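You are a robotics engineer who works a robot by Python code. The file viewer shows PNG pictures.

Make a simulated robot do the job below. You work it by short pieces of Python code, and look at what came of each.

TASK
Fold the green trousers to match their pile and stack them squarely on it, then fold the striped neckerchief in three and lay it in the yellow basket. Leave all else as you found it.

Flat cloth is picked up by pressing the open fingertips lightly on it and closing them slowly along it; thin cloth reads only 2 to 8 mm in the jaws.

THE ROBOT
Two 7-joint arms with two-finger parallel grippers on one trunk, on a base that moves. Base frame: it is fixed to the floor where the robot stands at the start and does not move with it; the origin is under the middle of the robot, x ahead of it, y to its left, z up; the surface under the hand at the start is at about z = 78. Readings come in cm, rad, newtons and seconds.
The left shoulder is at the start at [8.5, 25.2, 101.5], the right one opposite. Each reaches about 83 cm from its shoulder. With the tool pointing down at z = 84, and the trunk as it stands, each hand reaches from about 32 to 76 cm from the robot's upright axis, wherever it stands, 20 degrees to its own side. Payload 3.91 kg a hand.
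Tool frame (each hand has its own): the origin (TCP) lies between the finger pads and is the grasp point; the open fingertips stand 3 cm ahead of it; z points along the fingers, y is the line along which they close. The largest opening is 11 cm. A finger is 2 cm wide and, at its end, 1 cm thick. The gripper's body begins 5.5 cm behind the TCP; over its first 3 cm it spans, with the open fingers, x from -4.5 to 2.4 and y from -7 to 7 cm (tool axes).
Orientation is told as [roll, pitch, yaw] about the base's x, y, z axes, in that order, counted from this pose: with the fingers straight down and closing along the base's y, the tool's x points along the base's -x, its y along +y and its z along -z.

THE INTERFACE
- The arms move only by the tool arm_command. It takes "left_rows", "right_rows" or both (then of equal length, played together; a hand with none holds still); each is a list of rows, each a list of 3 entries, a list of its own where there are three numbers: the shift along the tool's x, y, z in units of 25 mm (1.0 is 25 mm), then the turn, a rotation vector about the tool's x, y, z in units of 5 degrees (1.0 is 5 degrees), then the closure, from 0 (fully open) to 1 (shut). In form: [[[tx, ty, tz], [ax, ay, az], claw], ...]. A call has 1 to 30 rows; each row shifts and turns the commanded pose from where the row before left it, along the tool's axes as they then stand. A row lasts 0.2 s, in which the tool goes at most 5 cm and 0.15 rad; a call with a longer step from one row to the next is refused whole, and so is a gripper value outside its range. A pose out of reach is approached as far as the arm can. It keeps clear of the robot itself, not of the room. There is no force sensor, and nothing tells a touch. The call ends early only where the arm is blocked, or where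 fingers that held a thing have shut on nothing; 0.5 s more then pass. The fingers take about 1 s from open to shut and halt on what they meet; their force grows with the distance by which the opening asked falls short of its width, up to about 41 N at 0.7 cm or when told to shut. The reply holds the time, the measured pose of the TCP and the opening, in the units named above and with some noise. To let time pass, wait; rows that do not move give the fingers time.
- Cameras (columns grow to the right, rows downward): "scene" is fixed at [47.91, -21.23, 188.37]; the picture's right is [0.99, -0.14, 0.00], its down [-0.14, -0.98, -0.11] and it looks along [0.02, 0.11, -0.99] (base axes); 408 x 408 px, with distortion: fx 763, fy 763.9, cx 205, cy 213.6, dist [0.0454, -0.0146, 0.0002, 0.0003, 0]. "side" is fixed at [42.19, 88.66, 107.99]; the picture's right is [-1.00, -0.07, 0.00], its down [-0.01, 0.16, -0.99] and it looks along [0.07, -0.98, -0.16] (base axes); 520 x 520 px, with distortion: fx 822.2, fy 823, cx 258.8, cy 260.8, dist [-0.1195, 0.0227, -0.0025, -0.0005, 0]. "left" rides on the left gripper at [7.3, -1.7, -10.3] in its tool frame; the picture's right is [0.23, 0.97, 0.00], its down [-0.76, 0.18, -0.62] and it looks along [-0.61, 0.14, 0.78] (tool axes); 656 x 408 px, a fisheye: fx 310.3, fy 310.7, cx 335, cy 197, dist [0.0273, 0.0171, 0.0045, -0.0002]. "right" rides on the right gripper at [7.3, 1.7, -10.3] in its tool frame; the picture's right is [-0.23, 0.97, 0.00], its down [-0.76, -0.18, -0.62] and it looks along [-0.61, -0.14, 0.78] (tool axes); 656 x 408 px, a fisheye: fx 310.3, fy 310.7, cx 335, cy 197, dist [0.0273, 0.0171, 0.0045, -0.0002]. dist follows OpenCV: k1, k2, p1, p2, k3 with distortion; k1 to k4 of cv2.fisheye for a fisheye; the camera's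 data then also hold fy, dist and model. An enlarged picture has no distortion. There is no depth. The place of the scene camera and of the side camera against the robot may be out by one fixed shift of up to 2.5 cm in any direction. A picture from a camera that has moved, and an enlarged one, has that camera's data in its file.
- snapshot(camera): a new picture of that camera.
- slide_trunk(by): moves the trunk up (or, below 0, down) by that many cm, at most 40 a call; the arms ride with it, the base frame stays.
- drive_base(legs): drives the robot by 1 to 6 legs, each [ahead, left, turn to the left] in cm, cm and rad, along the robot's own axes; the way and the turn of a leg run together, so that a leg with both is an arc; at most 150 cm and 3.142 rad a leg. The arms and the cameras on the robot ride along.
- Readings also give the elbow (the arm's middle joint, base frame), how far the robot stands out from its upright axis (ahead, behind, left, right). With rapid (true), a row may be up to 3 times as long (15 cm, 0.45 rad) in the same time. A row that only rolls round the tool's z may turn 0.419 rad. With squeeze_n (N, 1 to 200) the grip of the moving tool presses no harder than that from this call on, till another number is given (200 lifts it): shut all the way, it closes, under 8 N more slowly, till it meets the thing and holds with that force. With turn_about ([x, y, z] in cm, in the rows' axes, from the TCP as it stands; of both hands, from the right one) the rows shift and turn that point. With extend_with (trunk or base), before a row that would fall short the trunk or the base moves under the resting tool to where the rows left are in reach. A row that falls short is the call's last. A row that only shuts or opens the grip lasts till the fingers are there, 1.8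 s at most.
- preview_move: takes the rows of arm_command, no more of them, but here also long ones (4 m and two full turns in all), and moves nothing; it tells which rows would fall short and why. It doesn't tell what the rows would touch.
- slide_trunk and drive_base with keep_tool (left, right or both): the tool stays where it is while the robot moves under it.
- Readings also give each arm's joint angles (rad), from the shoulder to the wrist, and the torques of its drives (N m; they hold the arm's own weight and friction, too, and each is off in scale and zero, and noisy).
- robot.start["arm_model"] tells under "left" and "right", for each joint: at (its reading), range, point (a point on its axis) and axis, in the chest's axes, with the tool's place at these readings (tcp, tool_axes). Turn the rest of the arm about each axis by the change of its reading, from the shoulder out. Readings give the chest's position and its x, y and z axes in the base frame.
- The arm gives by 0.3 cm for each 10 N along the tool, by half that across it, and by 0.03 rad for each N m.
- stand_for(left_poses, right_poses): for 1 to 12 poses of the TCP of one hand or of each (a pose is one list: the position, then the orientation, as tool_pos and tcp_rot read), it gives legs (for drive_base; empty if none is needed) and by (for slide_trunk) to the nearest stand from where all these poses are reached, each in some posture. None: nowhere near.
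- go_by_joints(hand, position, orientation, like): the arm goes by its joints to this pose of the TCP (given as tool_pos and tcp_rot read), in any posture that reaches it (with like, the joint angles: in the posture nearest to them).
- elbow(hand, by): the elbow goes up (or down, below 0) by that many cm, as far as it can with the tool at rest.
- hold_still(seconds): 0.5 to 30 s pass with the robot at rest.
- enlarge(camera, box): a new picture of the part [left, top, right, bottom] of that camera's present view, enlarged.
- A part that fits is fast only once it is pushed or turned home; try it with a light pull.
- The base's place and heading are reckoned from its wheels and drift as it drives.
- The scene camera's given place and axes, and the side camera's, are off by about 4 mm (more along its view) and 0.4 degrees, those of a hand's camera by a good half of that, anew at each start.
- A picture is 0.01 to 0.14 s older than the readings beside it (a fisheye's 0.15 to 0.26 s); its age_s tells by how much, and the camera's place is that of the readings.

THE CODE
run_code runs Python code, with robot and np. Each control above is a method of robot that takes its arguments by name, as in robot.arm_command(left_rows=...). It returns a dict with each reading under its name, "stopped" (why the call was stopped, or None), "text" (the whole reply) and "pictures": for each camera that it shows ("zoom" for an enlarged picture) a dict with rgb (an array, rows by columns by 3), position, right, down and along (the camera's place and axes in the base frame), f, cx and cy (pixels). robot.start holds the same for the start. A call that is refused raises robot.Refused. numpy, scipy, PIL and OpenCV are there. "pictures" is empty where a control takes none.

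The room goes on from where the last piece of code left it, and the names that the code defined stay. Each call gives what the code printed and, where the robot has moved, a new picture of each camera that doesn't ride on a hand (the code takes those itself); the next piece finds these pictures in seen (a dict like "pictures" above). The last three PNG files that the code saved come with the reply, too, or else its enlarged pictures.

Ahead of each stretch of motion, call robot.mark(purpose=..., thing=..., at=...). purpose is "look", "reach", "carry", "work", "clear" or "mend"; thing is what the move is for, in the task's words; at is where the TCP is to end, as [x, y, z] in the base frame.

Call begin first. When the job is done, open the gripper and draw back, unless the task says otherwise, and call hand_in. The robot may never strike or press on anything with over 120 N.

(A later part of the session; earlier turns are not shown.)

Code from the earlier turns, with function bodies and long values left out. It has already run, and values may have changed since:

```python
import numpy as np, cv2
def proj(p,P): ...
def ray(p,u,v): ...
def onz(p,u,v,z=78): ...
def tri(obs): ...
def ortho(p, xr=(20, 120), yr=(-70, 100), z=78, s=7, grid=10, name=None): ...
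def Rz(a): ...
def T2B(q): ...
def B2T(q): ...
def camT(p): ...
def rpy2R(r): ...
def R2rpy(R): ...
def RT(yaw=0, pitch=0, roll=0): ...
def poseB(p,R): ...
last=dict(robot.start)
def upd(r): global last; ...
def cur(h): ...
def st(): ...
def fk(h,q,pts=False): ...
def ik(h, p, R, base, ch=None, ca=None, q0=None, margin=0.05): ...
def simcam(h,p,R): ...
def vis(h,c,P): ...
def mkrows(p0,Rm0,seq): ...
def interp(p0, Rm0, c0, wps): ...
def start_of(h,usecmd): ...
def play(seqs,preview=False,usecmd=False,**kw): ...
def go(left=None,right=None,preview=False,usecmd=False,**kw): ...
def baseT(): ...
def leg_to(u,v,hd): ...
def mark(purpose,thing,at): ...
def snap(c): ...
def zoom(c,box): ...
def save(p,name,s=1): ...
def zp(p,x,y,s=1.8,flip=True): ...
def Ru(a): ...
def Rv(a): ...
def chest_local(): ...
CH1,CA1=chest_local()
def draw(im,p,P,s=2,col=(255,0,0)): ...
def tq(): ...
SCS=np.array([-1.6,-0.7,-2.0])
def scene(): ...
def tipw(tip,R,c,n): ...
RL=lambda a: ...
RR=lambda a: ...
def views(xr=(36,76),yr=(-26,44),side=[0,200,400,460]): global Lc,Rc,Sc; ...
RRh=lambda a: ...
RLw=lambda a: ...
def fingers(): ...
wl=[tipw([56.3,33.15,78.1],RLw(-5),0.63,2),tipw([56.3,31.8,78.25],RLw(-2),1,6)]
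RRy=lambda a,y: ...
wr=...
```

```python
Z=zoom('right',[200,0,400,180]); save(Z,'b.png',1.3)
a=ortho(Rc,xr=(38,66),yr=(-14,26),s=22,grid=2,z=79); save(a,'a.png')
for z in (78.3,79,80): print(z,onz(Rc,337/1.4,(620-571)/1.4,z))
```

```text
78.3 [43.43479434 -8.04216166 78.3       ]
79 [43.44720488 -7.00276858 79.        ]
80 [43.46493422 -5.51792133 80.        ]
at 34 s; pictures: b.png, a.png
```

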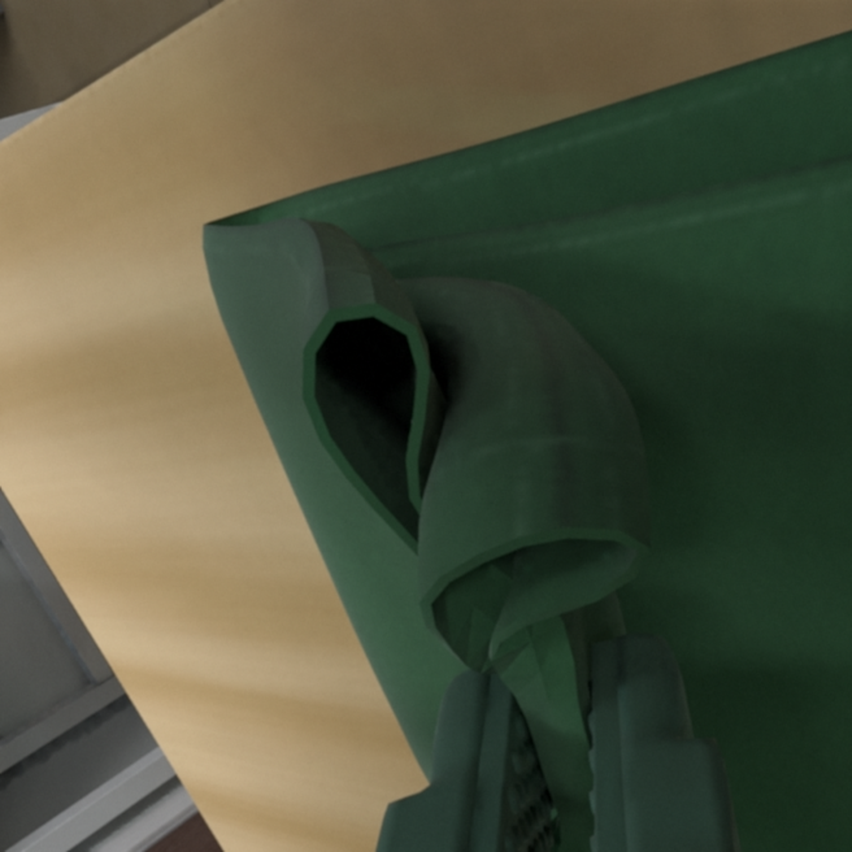

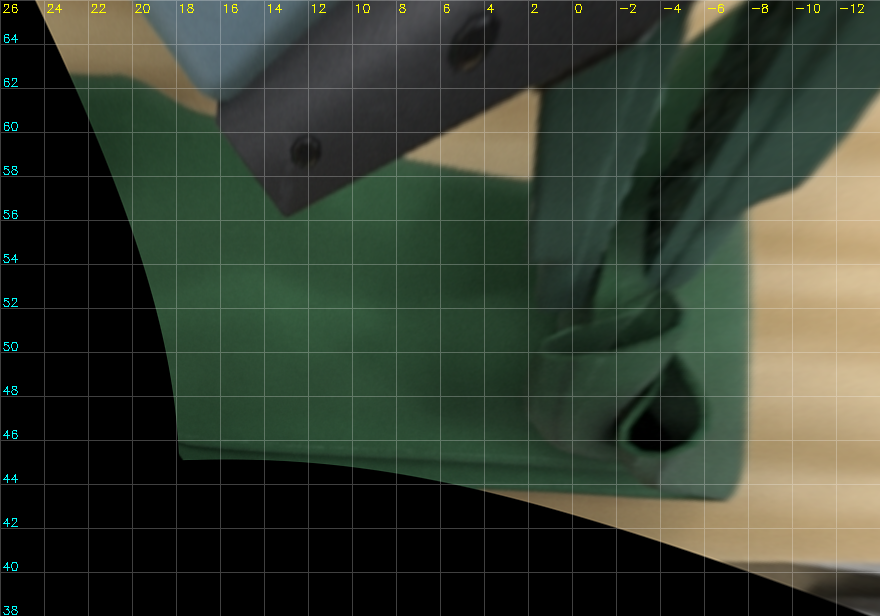

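```python
wr=[tipw([50.2,7.2,80.9],RRy(-36,-5),1,4)]
mark('work','green trousers',wr[-1][0])
go(right=wr,preview=True)
go(right=wr,usecmd=True); st()
Rc=snap('right'); Z=zoom('right',[180,0,420,220]); save(Z,'b.png',1.3)
a=ortho(Rc,xr=(38,66),yr=(-14,26),s=22,grid=2,z=79); save(a,'a.png')
save(zoom('side',[180,250,360,400]),'c.png',1.8)
```

```text
right rows 4 max step 1.04 max turn 0.5
every row is in reach
left [56.4  31.88 81.63] rpy [   2.     0.2 -180. ] gap 0.84 q [2.026, 0.782, -2.054, 1.95, -1.738, 1.096, 1.199] elbow [ 44.  57. 114.]
right [50.56  8.79 83.32] rpy [-36.    0.1  -5.6] gap 0.87 q [2.012, -0.157, -2.089, 1.501, -1.424, 1.674, -1.419] elbow [ 51.  -7. 114.]
base [11.95 10.28] 0.22 t 35.4 stopped None trunk [-41.5, 9.9] out [54.0, 28.0, 54.0, 32.0]
at 35 s; pictures: scene, side, b.png, a.png, c.png
```

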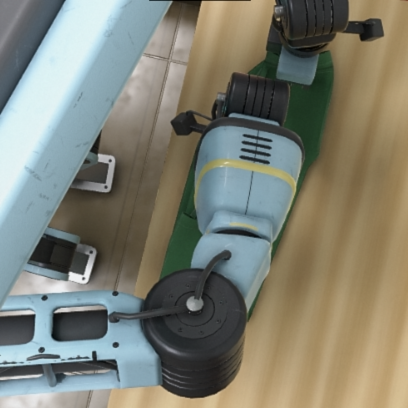

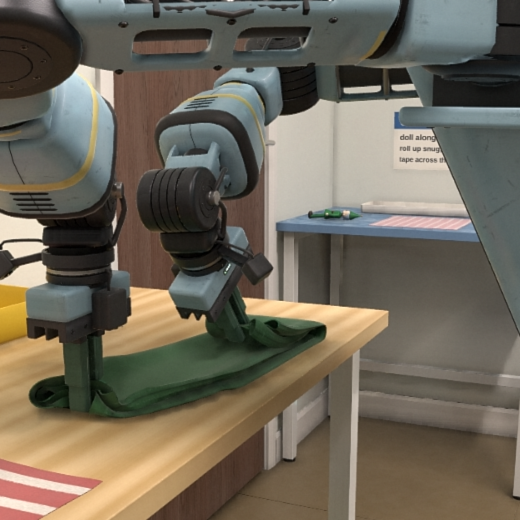

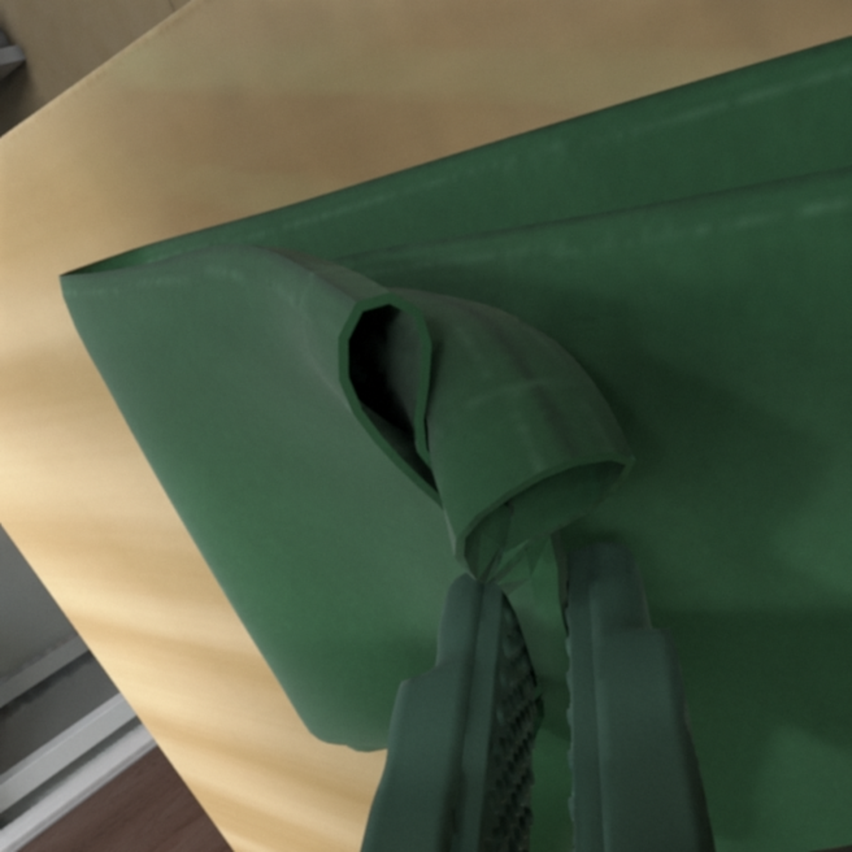

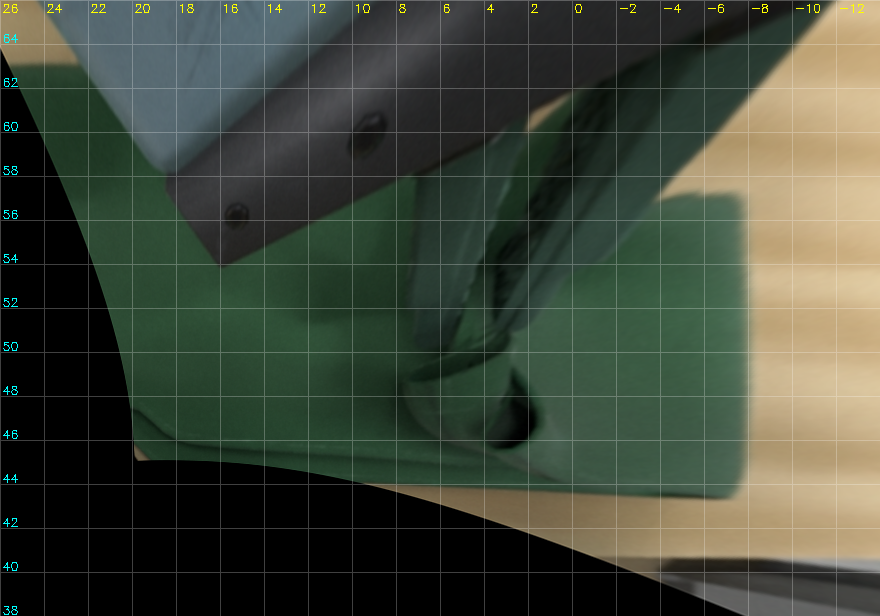

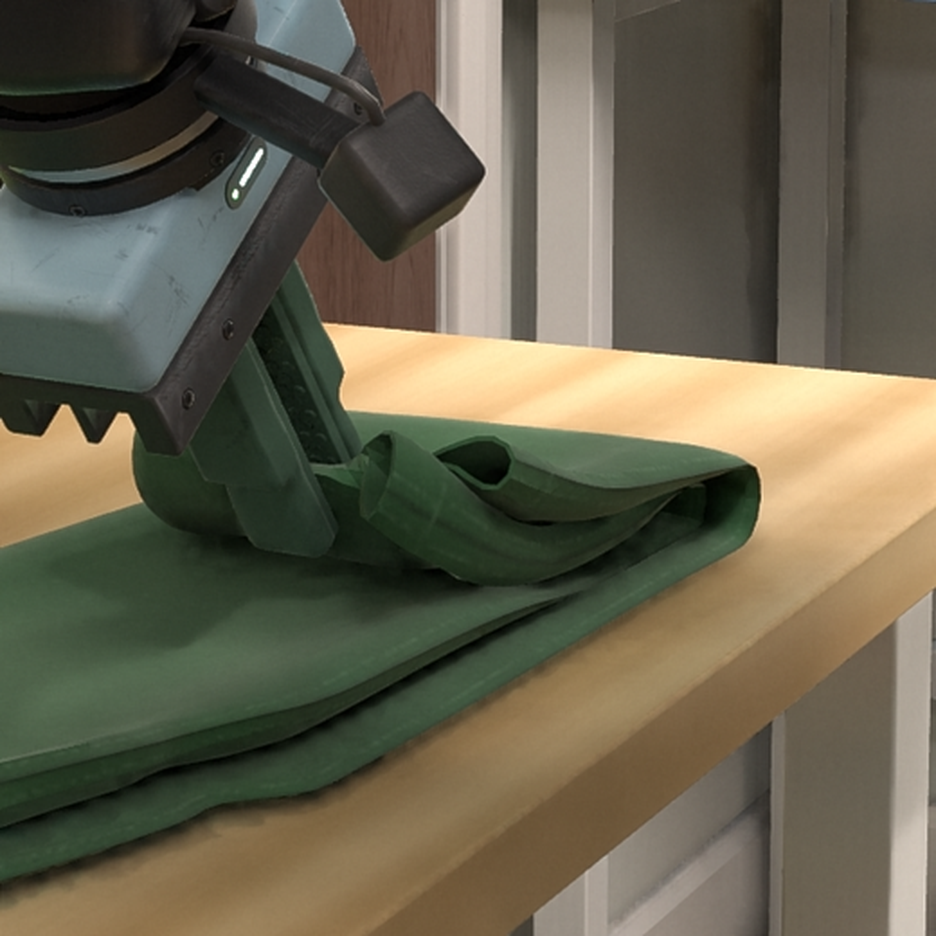

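```python
Zs3=zoom('side',[180,250,360,400])
def px(p,x,y,s): return (p,(x+.5)/s-.5,(y+.5)/s-.5)
# side camera offset from the right fingertip seen here
p,R=cur('right'); 
tipc=[p+R@[x,y,3] for x in (1,-1) for y in (1.43,0.43)]
print(np.round((proj(Zs3,np.array(tipc))+.5)*1.8-.5))
Zs3c=dict(Zs3); Zs3c['position']=Zs3['position']+np.array([-0.8,0,-1.25])
print(np.round((proj(Zs3c,np.array(tipc))+.5)*1.8-.5))
print(tri([px(Zs3c,756,466,1.8),px(Z,61,276,1.3)]))
Zq=zoom('scene',[130,200,290,360]); Zq['position']=Zq['position']+SCS
save(ortho(Zq,xr=(38,66),yr=(-14,14),s=24,grid=2,z=79.3),'a.png')
```

```text
[[381. 623.]
 [398. 591.]
 [309. 612.]
 [325. 581.]]
[[350. 569.]
 [367. 537.]
 [278. 558.]
 [295. 527.]]
(array([43.47521346, -3.93991294, 80.45108264]), [0.05980763861774974, 0.059807638617735366])
at 35 s; pictures: a.png
```

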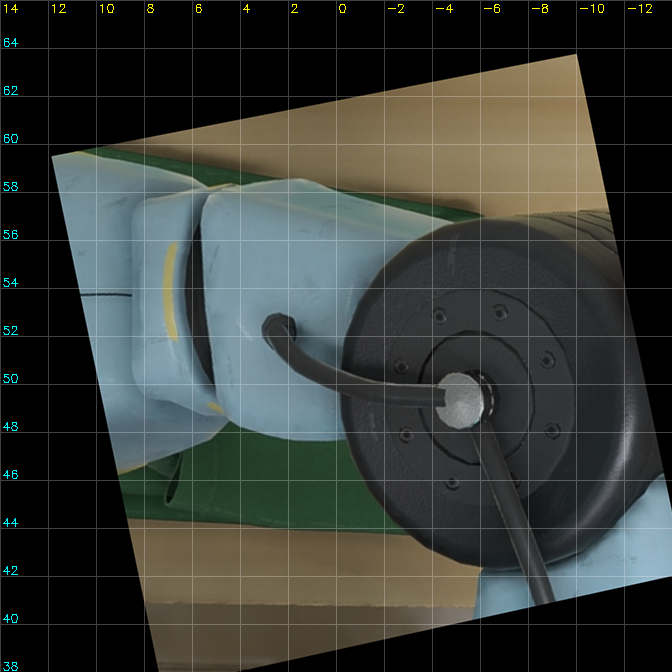

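```python
wr=[tipw([50.3,8.2,80.7],RRy(-34,-5),1,2),tipw([50.35,8.6,80.9],RRy(-32,-5),0.74,3),tipw([50.5,11.6,81.8],RRy(-22,-5),0.70,3),tipw([50.8,11,86.5],RRy(-10,-4),0.6,3),tipw([52,0,90],RRy(10,-2),0.45,5),tipw([53,-13,88],RRy(28,-2),0.35,5)]
mark('clear','green trousers',wr[-1][0])
go(right=wr,preview=True)
go(right=wr,usecmd=True); st(); views(side=[0,220,360,460])
```

```text
right rows 21 max step 3.07 max turn 4.0
every row is in reach
left [56.41 31.87 81.61] rpy [   2.1    0.2 -180. ] gap 0.84 q [2.028, 0.784, -2.054, 1.953, -1.737, 1.096, 1.199] elbow [ 44.  57. 114.]
right [ 52.88 -14.53  90.69] rpy [28.1  0.  -2.4] gap 6.97 q [2.03, 1.241, -1.847, 2.138, -1.37, 0.967, -2.325] elbow [ 32. -45. 115.]
base [11.95 10.28] 0.22 t 40.2 stopped None trunk [-41.5, 9.9] out [54.0, 28.0, 54.0, 63.0]
at 40 s; pictures: scene, side, a.png, b.png, c.png
```

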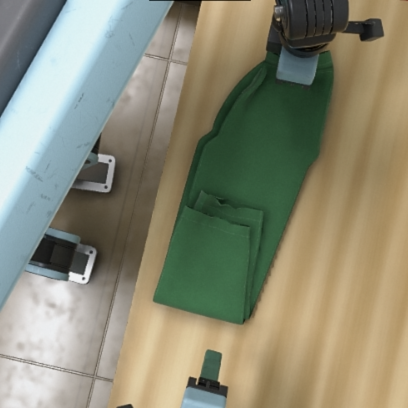

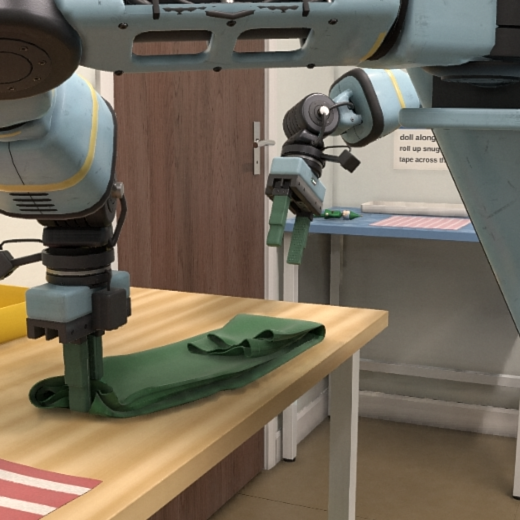

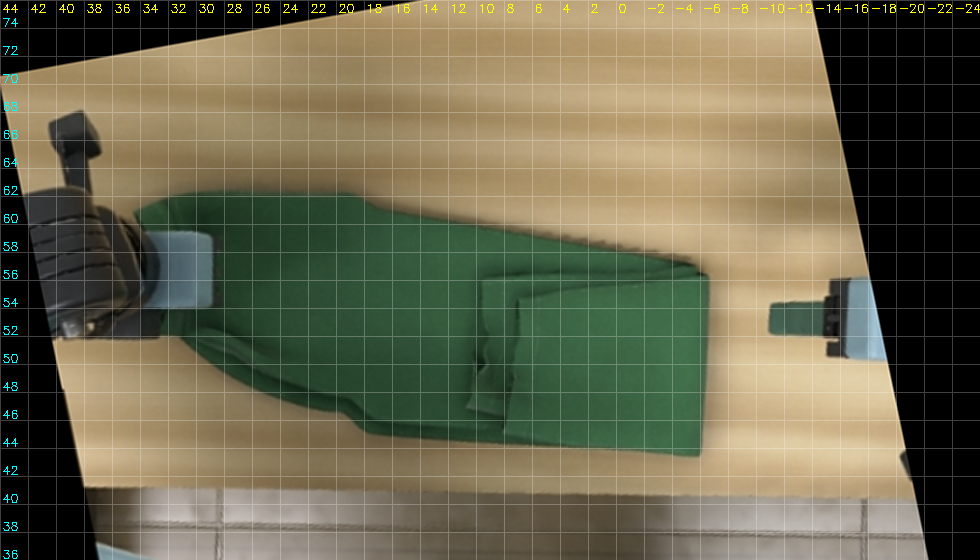

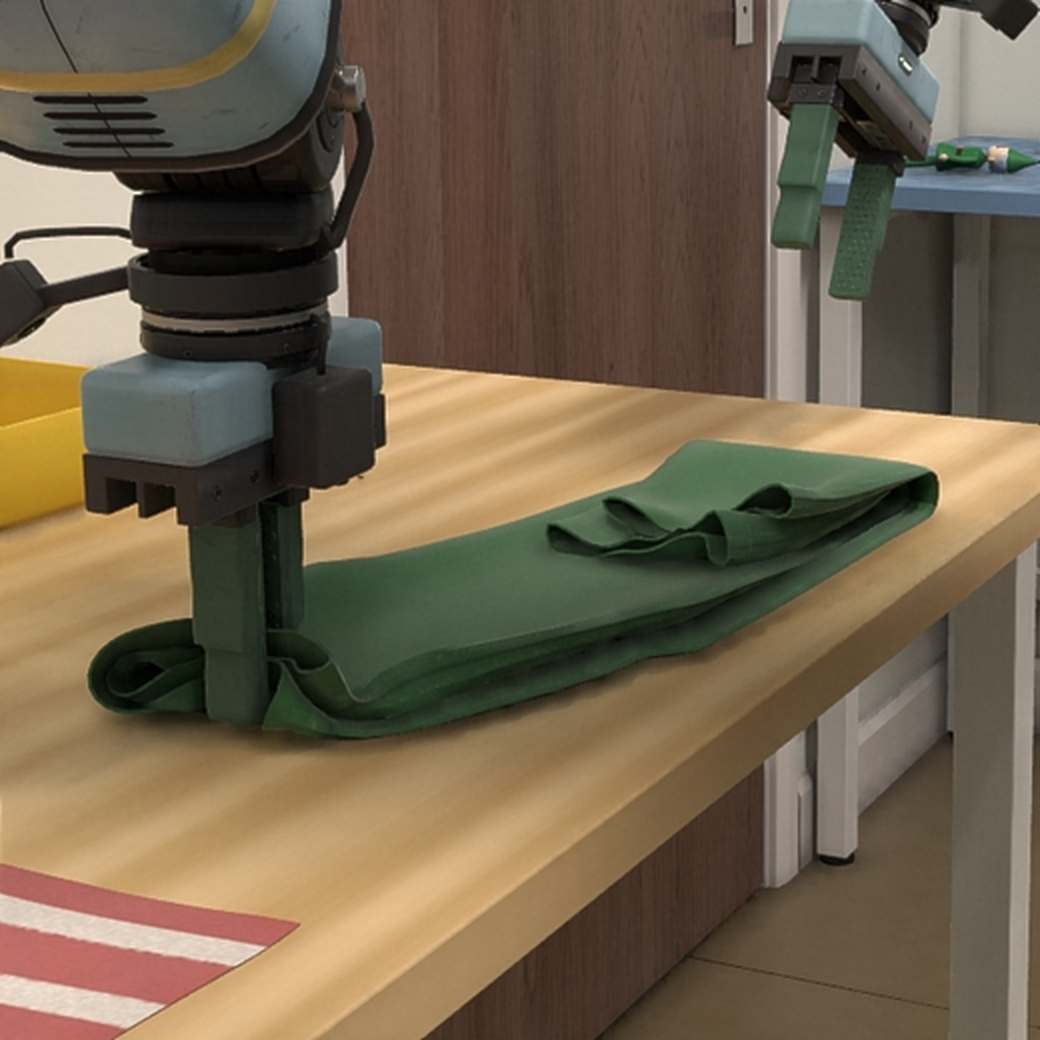

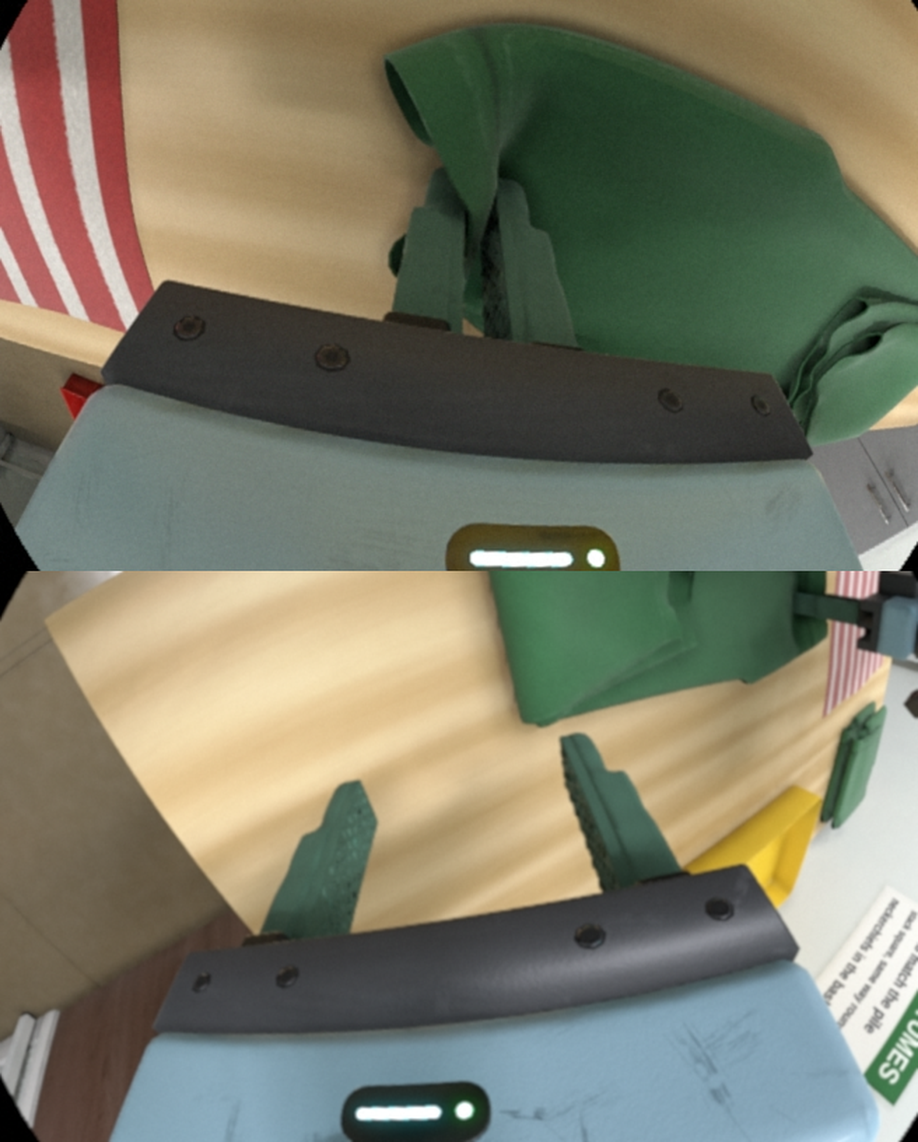

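```python
a=ortho(Rc,xr=(38,66),yr=(-14,26),s=22,grid=2,z=79.3)
print('foldA far corner by right cam',onz(Rc,524/1.4,(722-571)/1.4,79.3),'edge',onz(Rc,497/1.4,(610-571)/1.4,79.3))
Zsign=zoom('right',[570,215,656,385]); save(np.rot90(Zsign['rgb'],1).copy(),'sign.png')
RLy=lambda a,y: Rz(np.radians(y))@Ru(a)@RT(180)
wl=[tipw([56.3,29,86],RLy(-10,0),1,4),tipw([56.1,22,92.8],RLy(-4,-0.5),1,4),tipw([55.8,13.3,95],RLy(8,-1.5),1,4),tipw([55.5,6.5,91.5],RLy(17,-2.5),1,4),tipw([55.3,1.2,86.2],RLy(21,-3),1,4)]
p,R=cur('right')
wr=[(np.array([51.5,-28,91]),R,0.35,8),(np.array([51.5,-28,91]),R,0.35,12)]
mark('work','green trousers',wl[-1][0])
go(left=wl,right=wr,preview=True)
for tip,a in [([55.2,-2.7,82.3],20),([53.3,-4,79],15),([53.3,-4,79],22),([53.3,-2,80],28)]:
    w=tipw(tip,RLy(a,-3),1,1); print(tip,a,ik('left',w[0],w[1],baseT(),CH1,CA1,[1.7,-0.3,-1.6,1,-1.98,1.9,1.33],0.02))
```

```text
foldA far corner by right cam [56.35848605 -5.61404582 79.3       ] edge [49.42515566 -5.60896585 79.3       ]
left rows 20 max step 2.74 max turn 3.0
right rows 20 max step 2.4 max turn 0.0
every row is in reach
[55.2, -2.7, 82.3] 20 (np.float64(0.75), array([ 1.69, -0.38, -1.57,  1.01, -1.97,  1.83,  1.34]), array([ 47.,  20., 106.]))
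[53.3, -4, 79] 15 (np.float64(0.23), array([ 1.6 , -0.38, -1.57,  1.03, -2.03,  1.76,  1.36]), array([ 46.,  20., 103.]))
[53.3, -4, 79] 22 (np.float64(2.08), array([ 1.59, -0.38, -1.57,  1.04, -2.07,  1.82,  1.37]), array([ 45.,  20., 103.]))
[53.3, -2, 80] 28 (np.float64(2.15), array([ 1.59, -0.38, -1.57,  1.05, -2.09,  1.92,  1.37]), array([ 45.,  20., 103.]))
at 40 s; pictures: scene, side, sign.png
```

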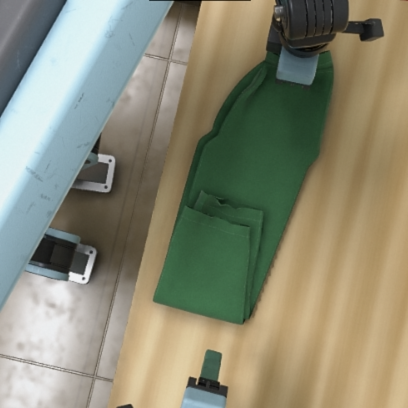

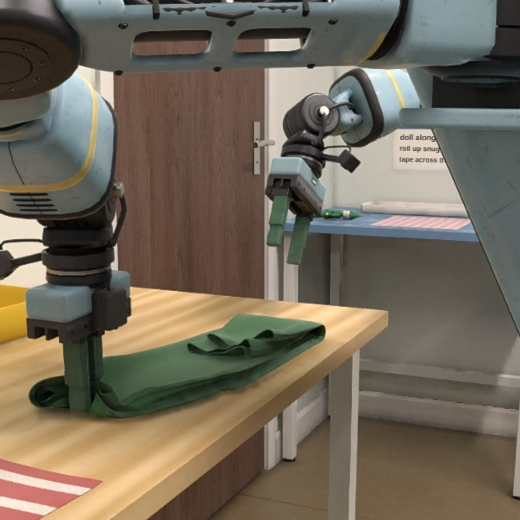

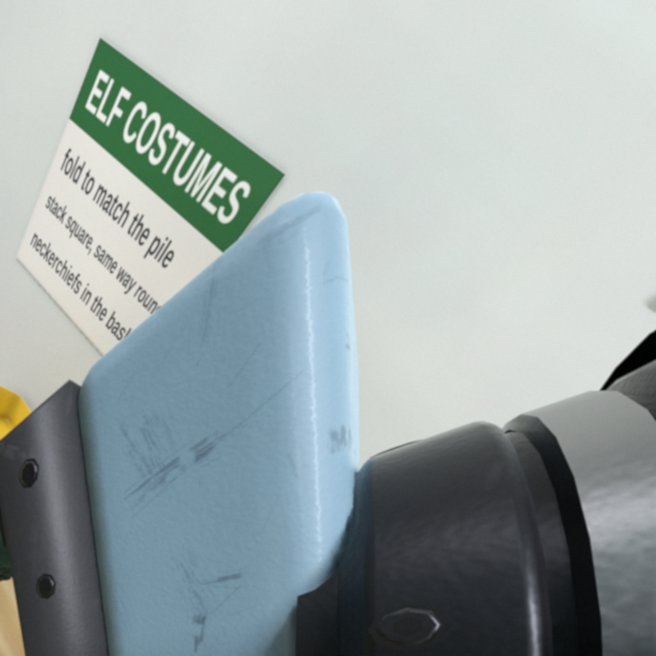

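```python
go(left=wl,right=wr,usecmd=True); st()
Sc=scene(); Lc=snap('left'); Rc=snap('right')
save(ortho(Sc,xr=(38,70),yr=(-14,26),s=22,grid=2,z=80),'a.png')
save(zoom('side',[100,220,360,420]),'b.png',2)
save(np.vstack([Lc['rgb'],Rc['rgb']]),'c.png',1.4)
```

```text
left [5.522e+01 5.000e-02 8.887e+01] rpy [-21.2  -0.2 176.8] gap 0.65 q [1.904, -0.295, -1.726, 1.171, -1.67, 1.784, 1.419] elbow [ 49.  23. 112.]
right [ 51.5  -28.11  90.95] rpy [28.4  0.  -2.9] gap 6.97 q [1.984, 1.524, -1.777, 1.977, -1.194, 1.141, -2.777] elbow [ 23. -48. 114.]
base [11.95 10.28] 0.22 t 45.5 stopped None trunk [-41.5, 9.9] out [53.0, 28.0, 32.0, 65.0]
at 46 s; pictures: scene, side, a.png, b.png, c.png
```

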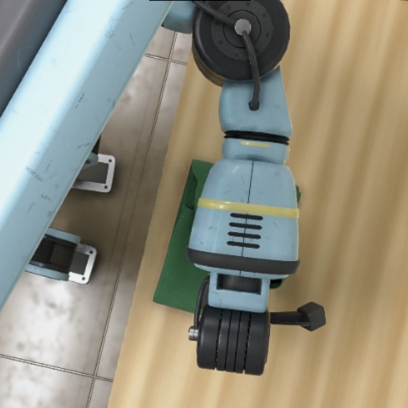

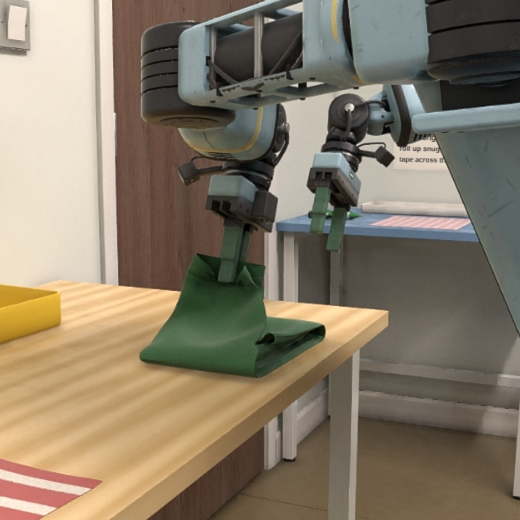

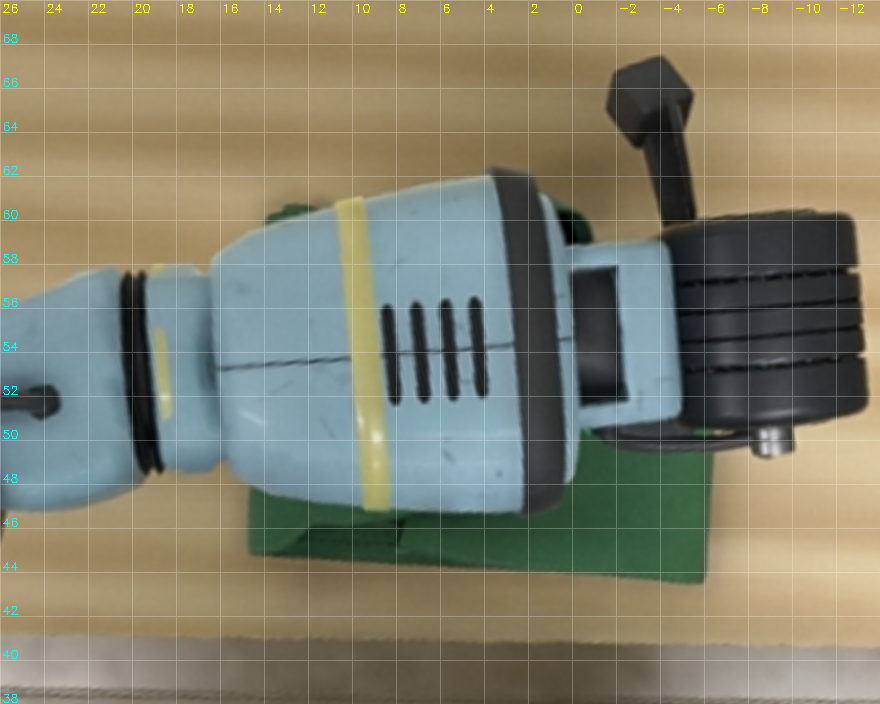

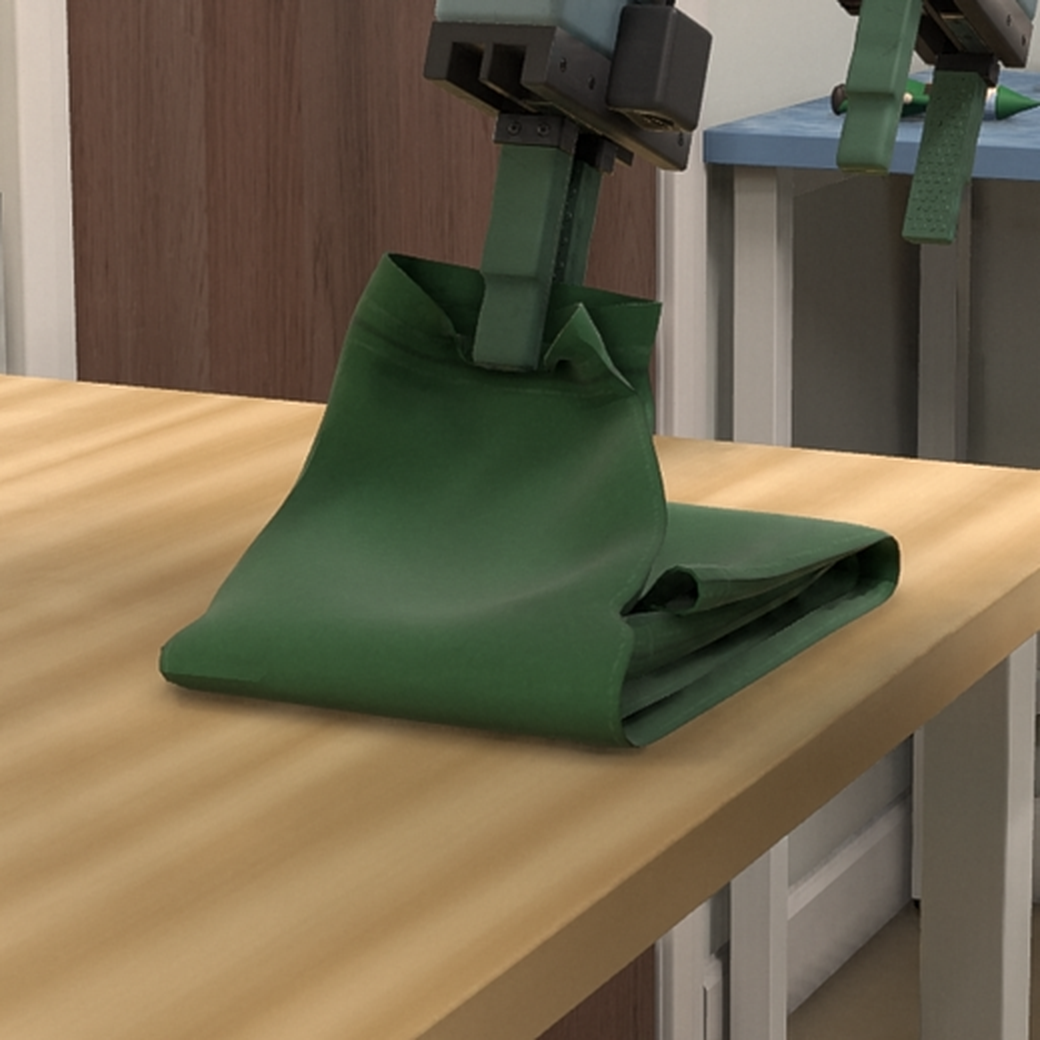

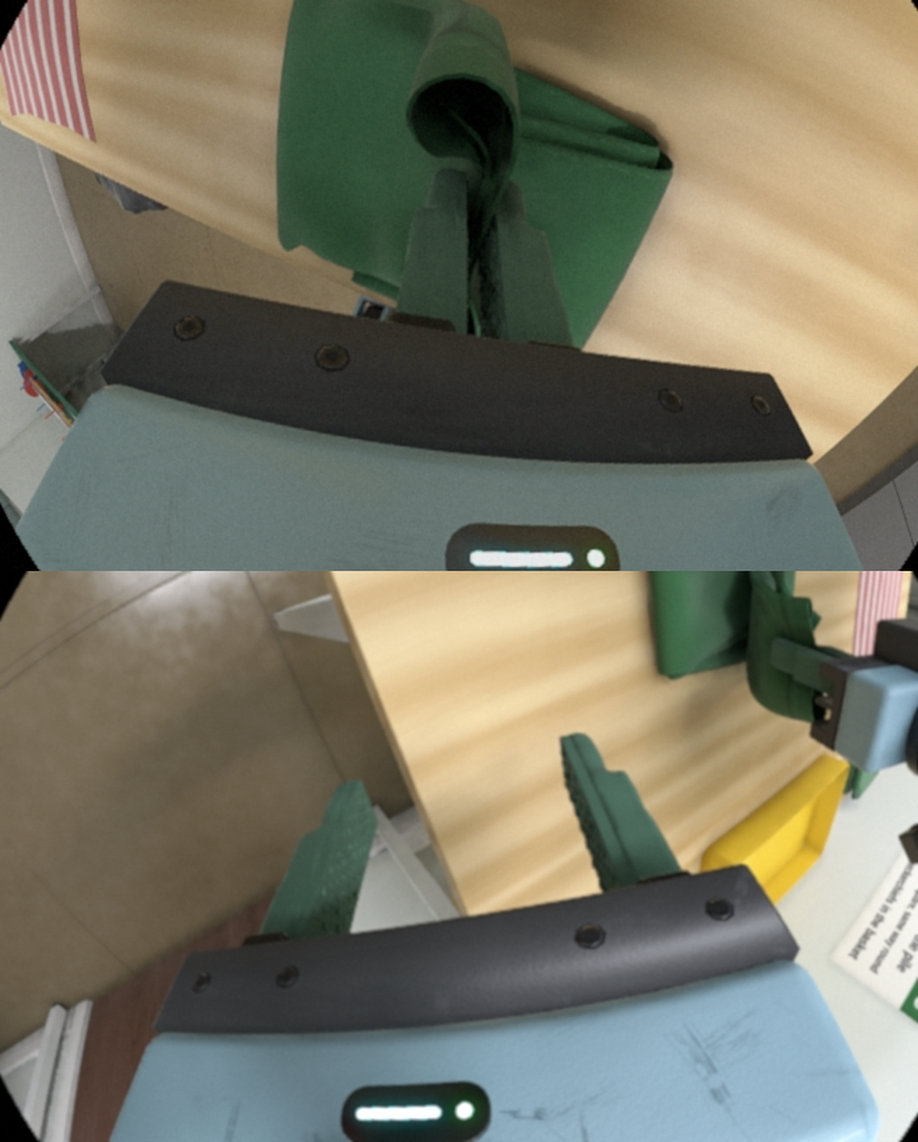

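```python
wl=[tipw([55.2,-2.6,81.9],RLy(17,-3),1,5),tipw([55.2,-3.0,81.9],RLy(15,-3),0.72,3),tipw([55.0,-5.0,83.4],RLy(9,-3),0.62,3),tipw([54.0,-4.2,86.2],RLy(12,-3),0.42,3)]
mark('work','green trousers',wl[0][0])
go(left=wl,preview=True)
go(left=wl[:1],usecmd=True)
mark('clear','green trousers',wl[-1][0])
go(left=wl[1:],usecmd=True); st()
Sc=scene(); Lc=snap('left'); Rc=snap('right')
save(ortho(Lc,xr=(38,70),yr=(-14,26),s=22,grid=2,z=80),'a.png')
save(zoom('side',[120,260,340,400]),'b.png',2)
save(np.hstack([zoom('left',[150,0,480,260])['rgb'],zoom('right',[430,0,600,150])['rgb']]),'c.png',1)
```

```text
left rows 14 max step 1.65 max turn 2.0
left hand would fall short: row 1, 2, 3, 4 (row 1: the arm would meet the robot's body; short by 1.7 cm and 0.017 rad; no clear posture reaches the last pose from here; it does with the base -7.1 cm ahead and -7.1 to the left; it does with the tool turned by [-0.244, -0.105, -0.035] rad about the base axes; with extend_with the robot looks for a place from which the rows are in reach)
left [54.07 -1.51 93.19] rpy [-15.9   0.  176.7] gap 6.35 q [1.962, -0.272, -1.634, 1.257, -1.63, 1.784, 1.47] elbow [ 49.  24. 114.]
right [ 51.5  -28.11  90.95] rpy [28.4  0.  -2.9] gap 6.97 q [1.984, 1.524, -1.777, 1.977, -1.194, 1.141, -2.779] elbow [ 23. -48. 114.]
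base [11.95 10.28] 0.22 t 48.0 stopped None trunk [-41.5, 9.9] out [52.0, 28.0, 32.0, 65.0]
at 48 s; pictures: scene, side, a.png, b.png, c.png
```

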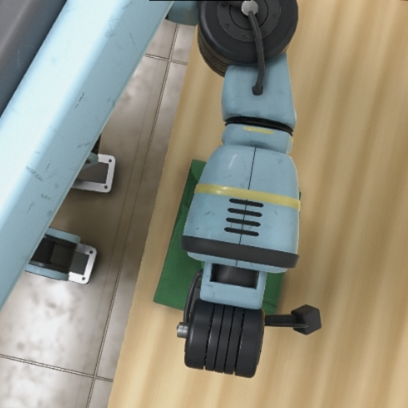

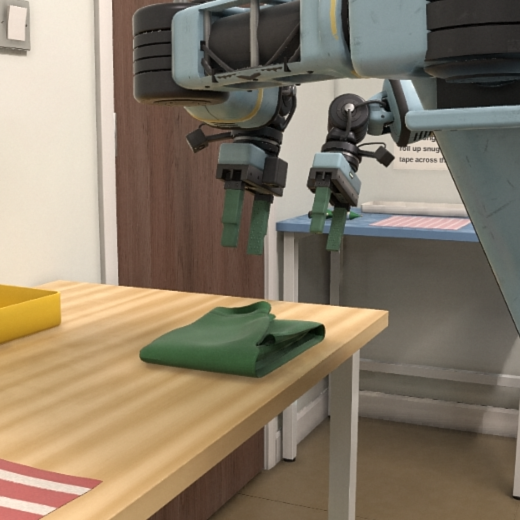

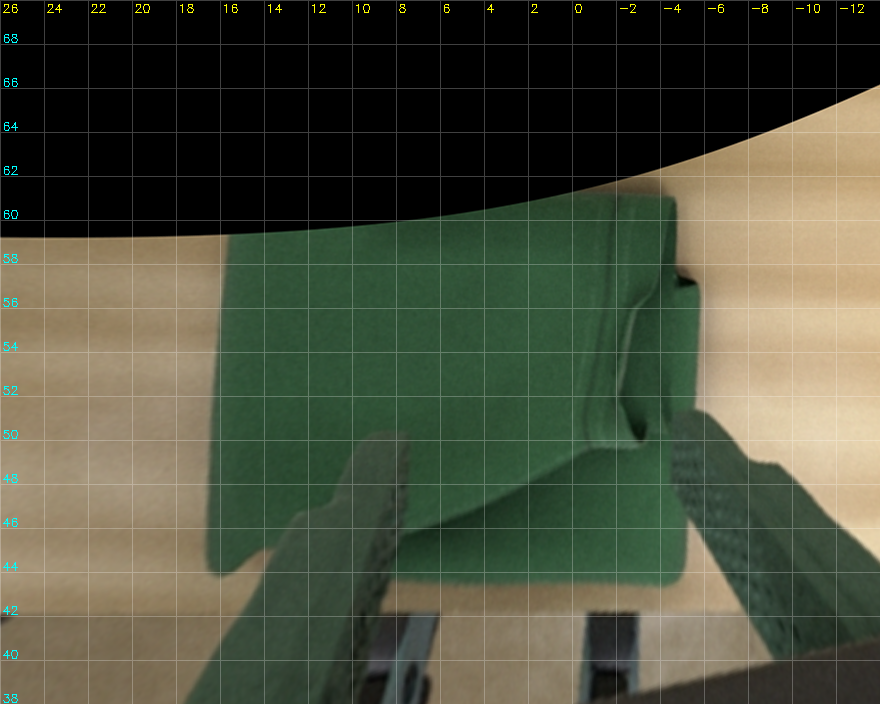

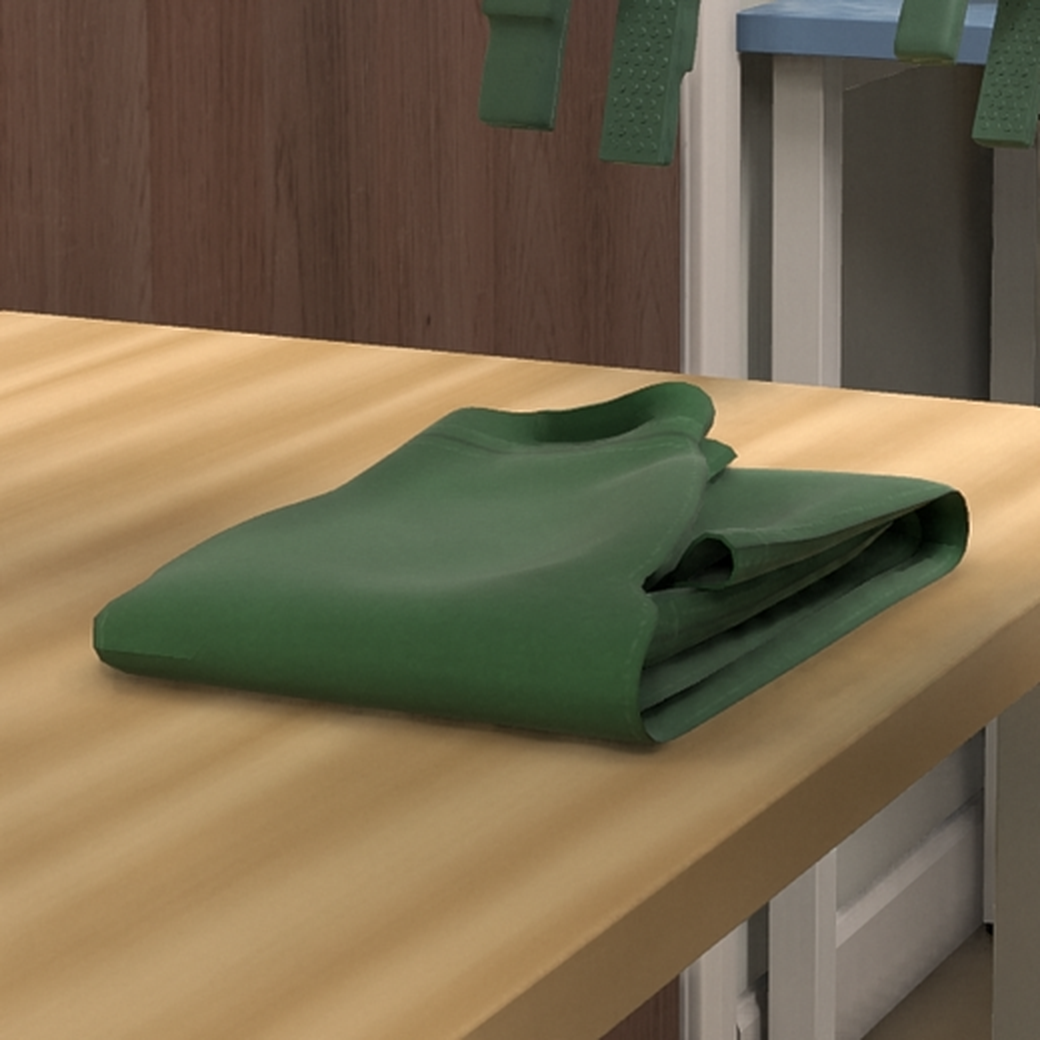

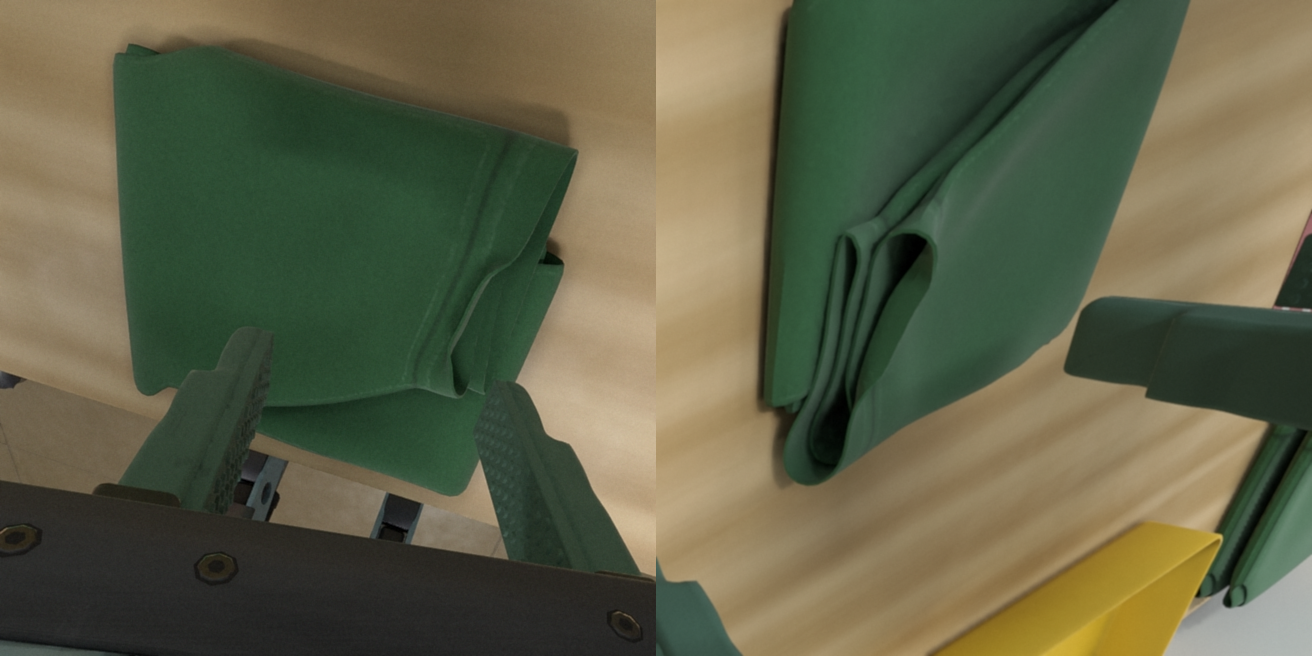

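```python
for q in [(114,157),(110,192),(96,249),(86,283)]: print('foot',np.round(onz(Sc,*q,2),1))
Sd=snap('side'); Sd['position']=Sd['position']+np.array([-1.1,0,-1.25])
def onv(p,x,y,v):
    d=ray(p,x,y); return p['position']+d*(v-p['position'][1])/d[1]
for q in [(410,115),(432,135),(470,225),(519,338)]:
    print('torso',[np.round(onv(Sd,*q,v),1) for v in (0,10,20,27)])
save(zoom('side',[340,60,520,400]),'a.png',1.6)
save(zoom('scene',[0,100,200,300]),'b.png',2)
print(last['chest position'],last['chest axes'])
```

```text
foot [21.7 25.3  2. ]
foot [22.6 16.6  2. ]
foot [22.3  2.4  2. ]
foot [21.8 -6.1  2. ]
torso [array([ 31.6,   0. , 108. ]), array([ 29.3,  10. , 107.9]), array([ 26.9,  20. , 107.7]), array([ 25.3,  27. , 107.7])]
torso [array([ 28.9,   0. , 105.7]), array([ 26.9,  10. , 105.8]), array([ 24.8,  20. , 105.9]), array([ 23.3,  27. , 106. ])]
torso [array([24.1,  0. , 95.2]), array([22.5, 10. , 96.4]), array([20.9, 20. , 97.6]), array([19.8, 27. , 98.4])]
torso [array([17.7,  0. , 82.1]), array([16.8, 10. , 84.6]), array([15.9, 20. , 87.1]), array([15.2, 27. , 88.9])]
[19.05, 4.21, 116.06] [[0.8518, -0.3033, -0.4271], [0.3354, 0.9421, 0.0], [0.4024, -0.1433, 0.9042]]
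at 48 s; pictures: a.png, b.png
```

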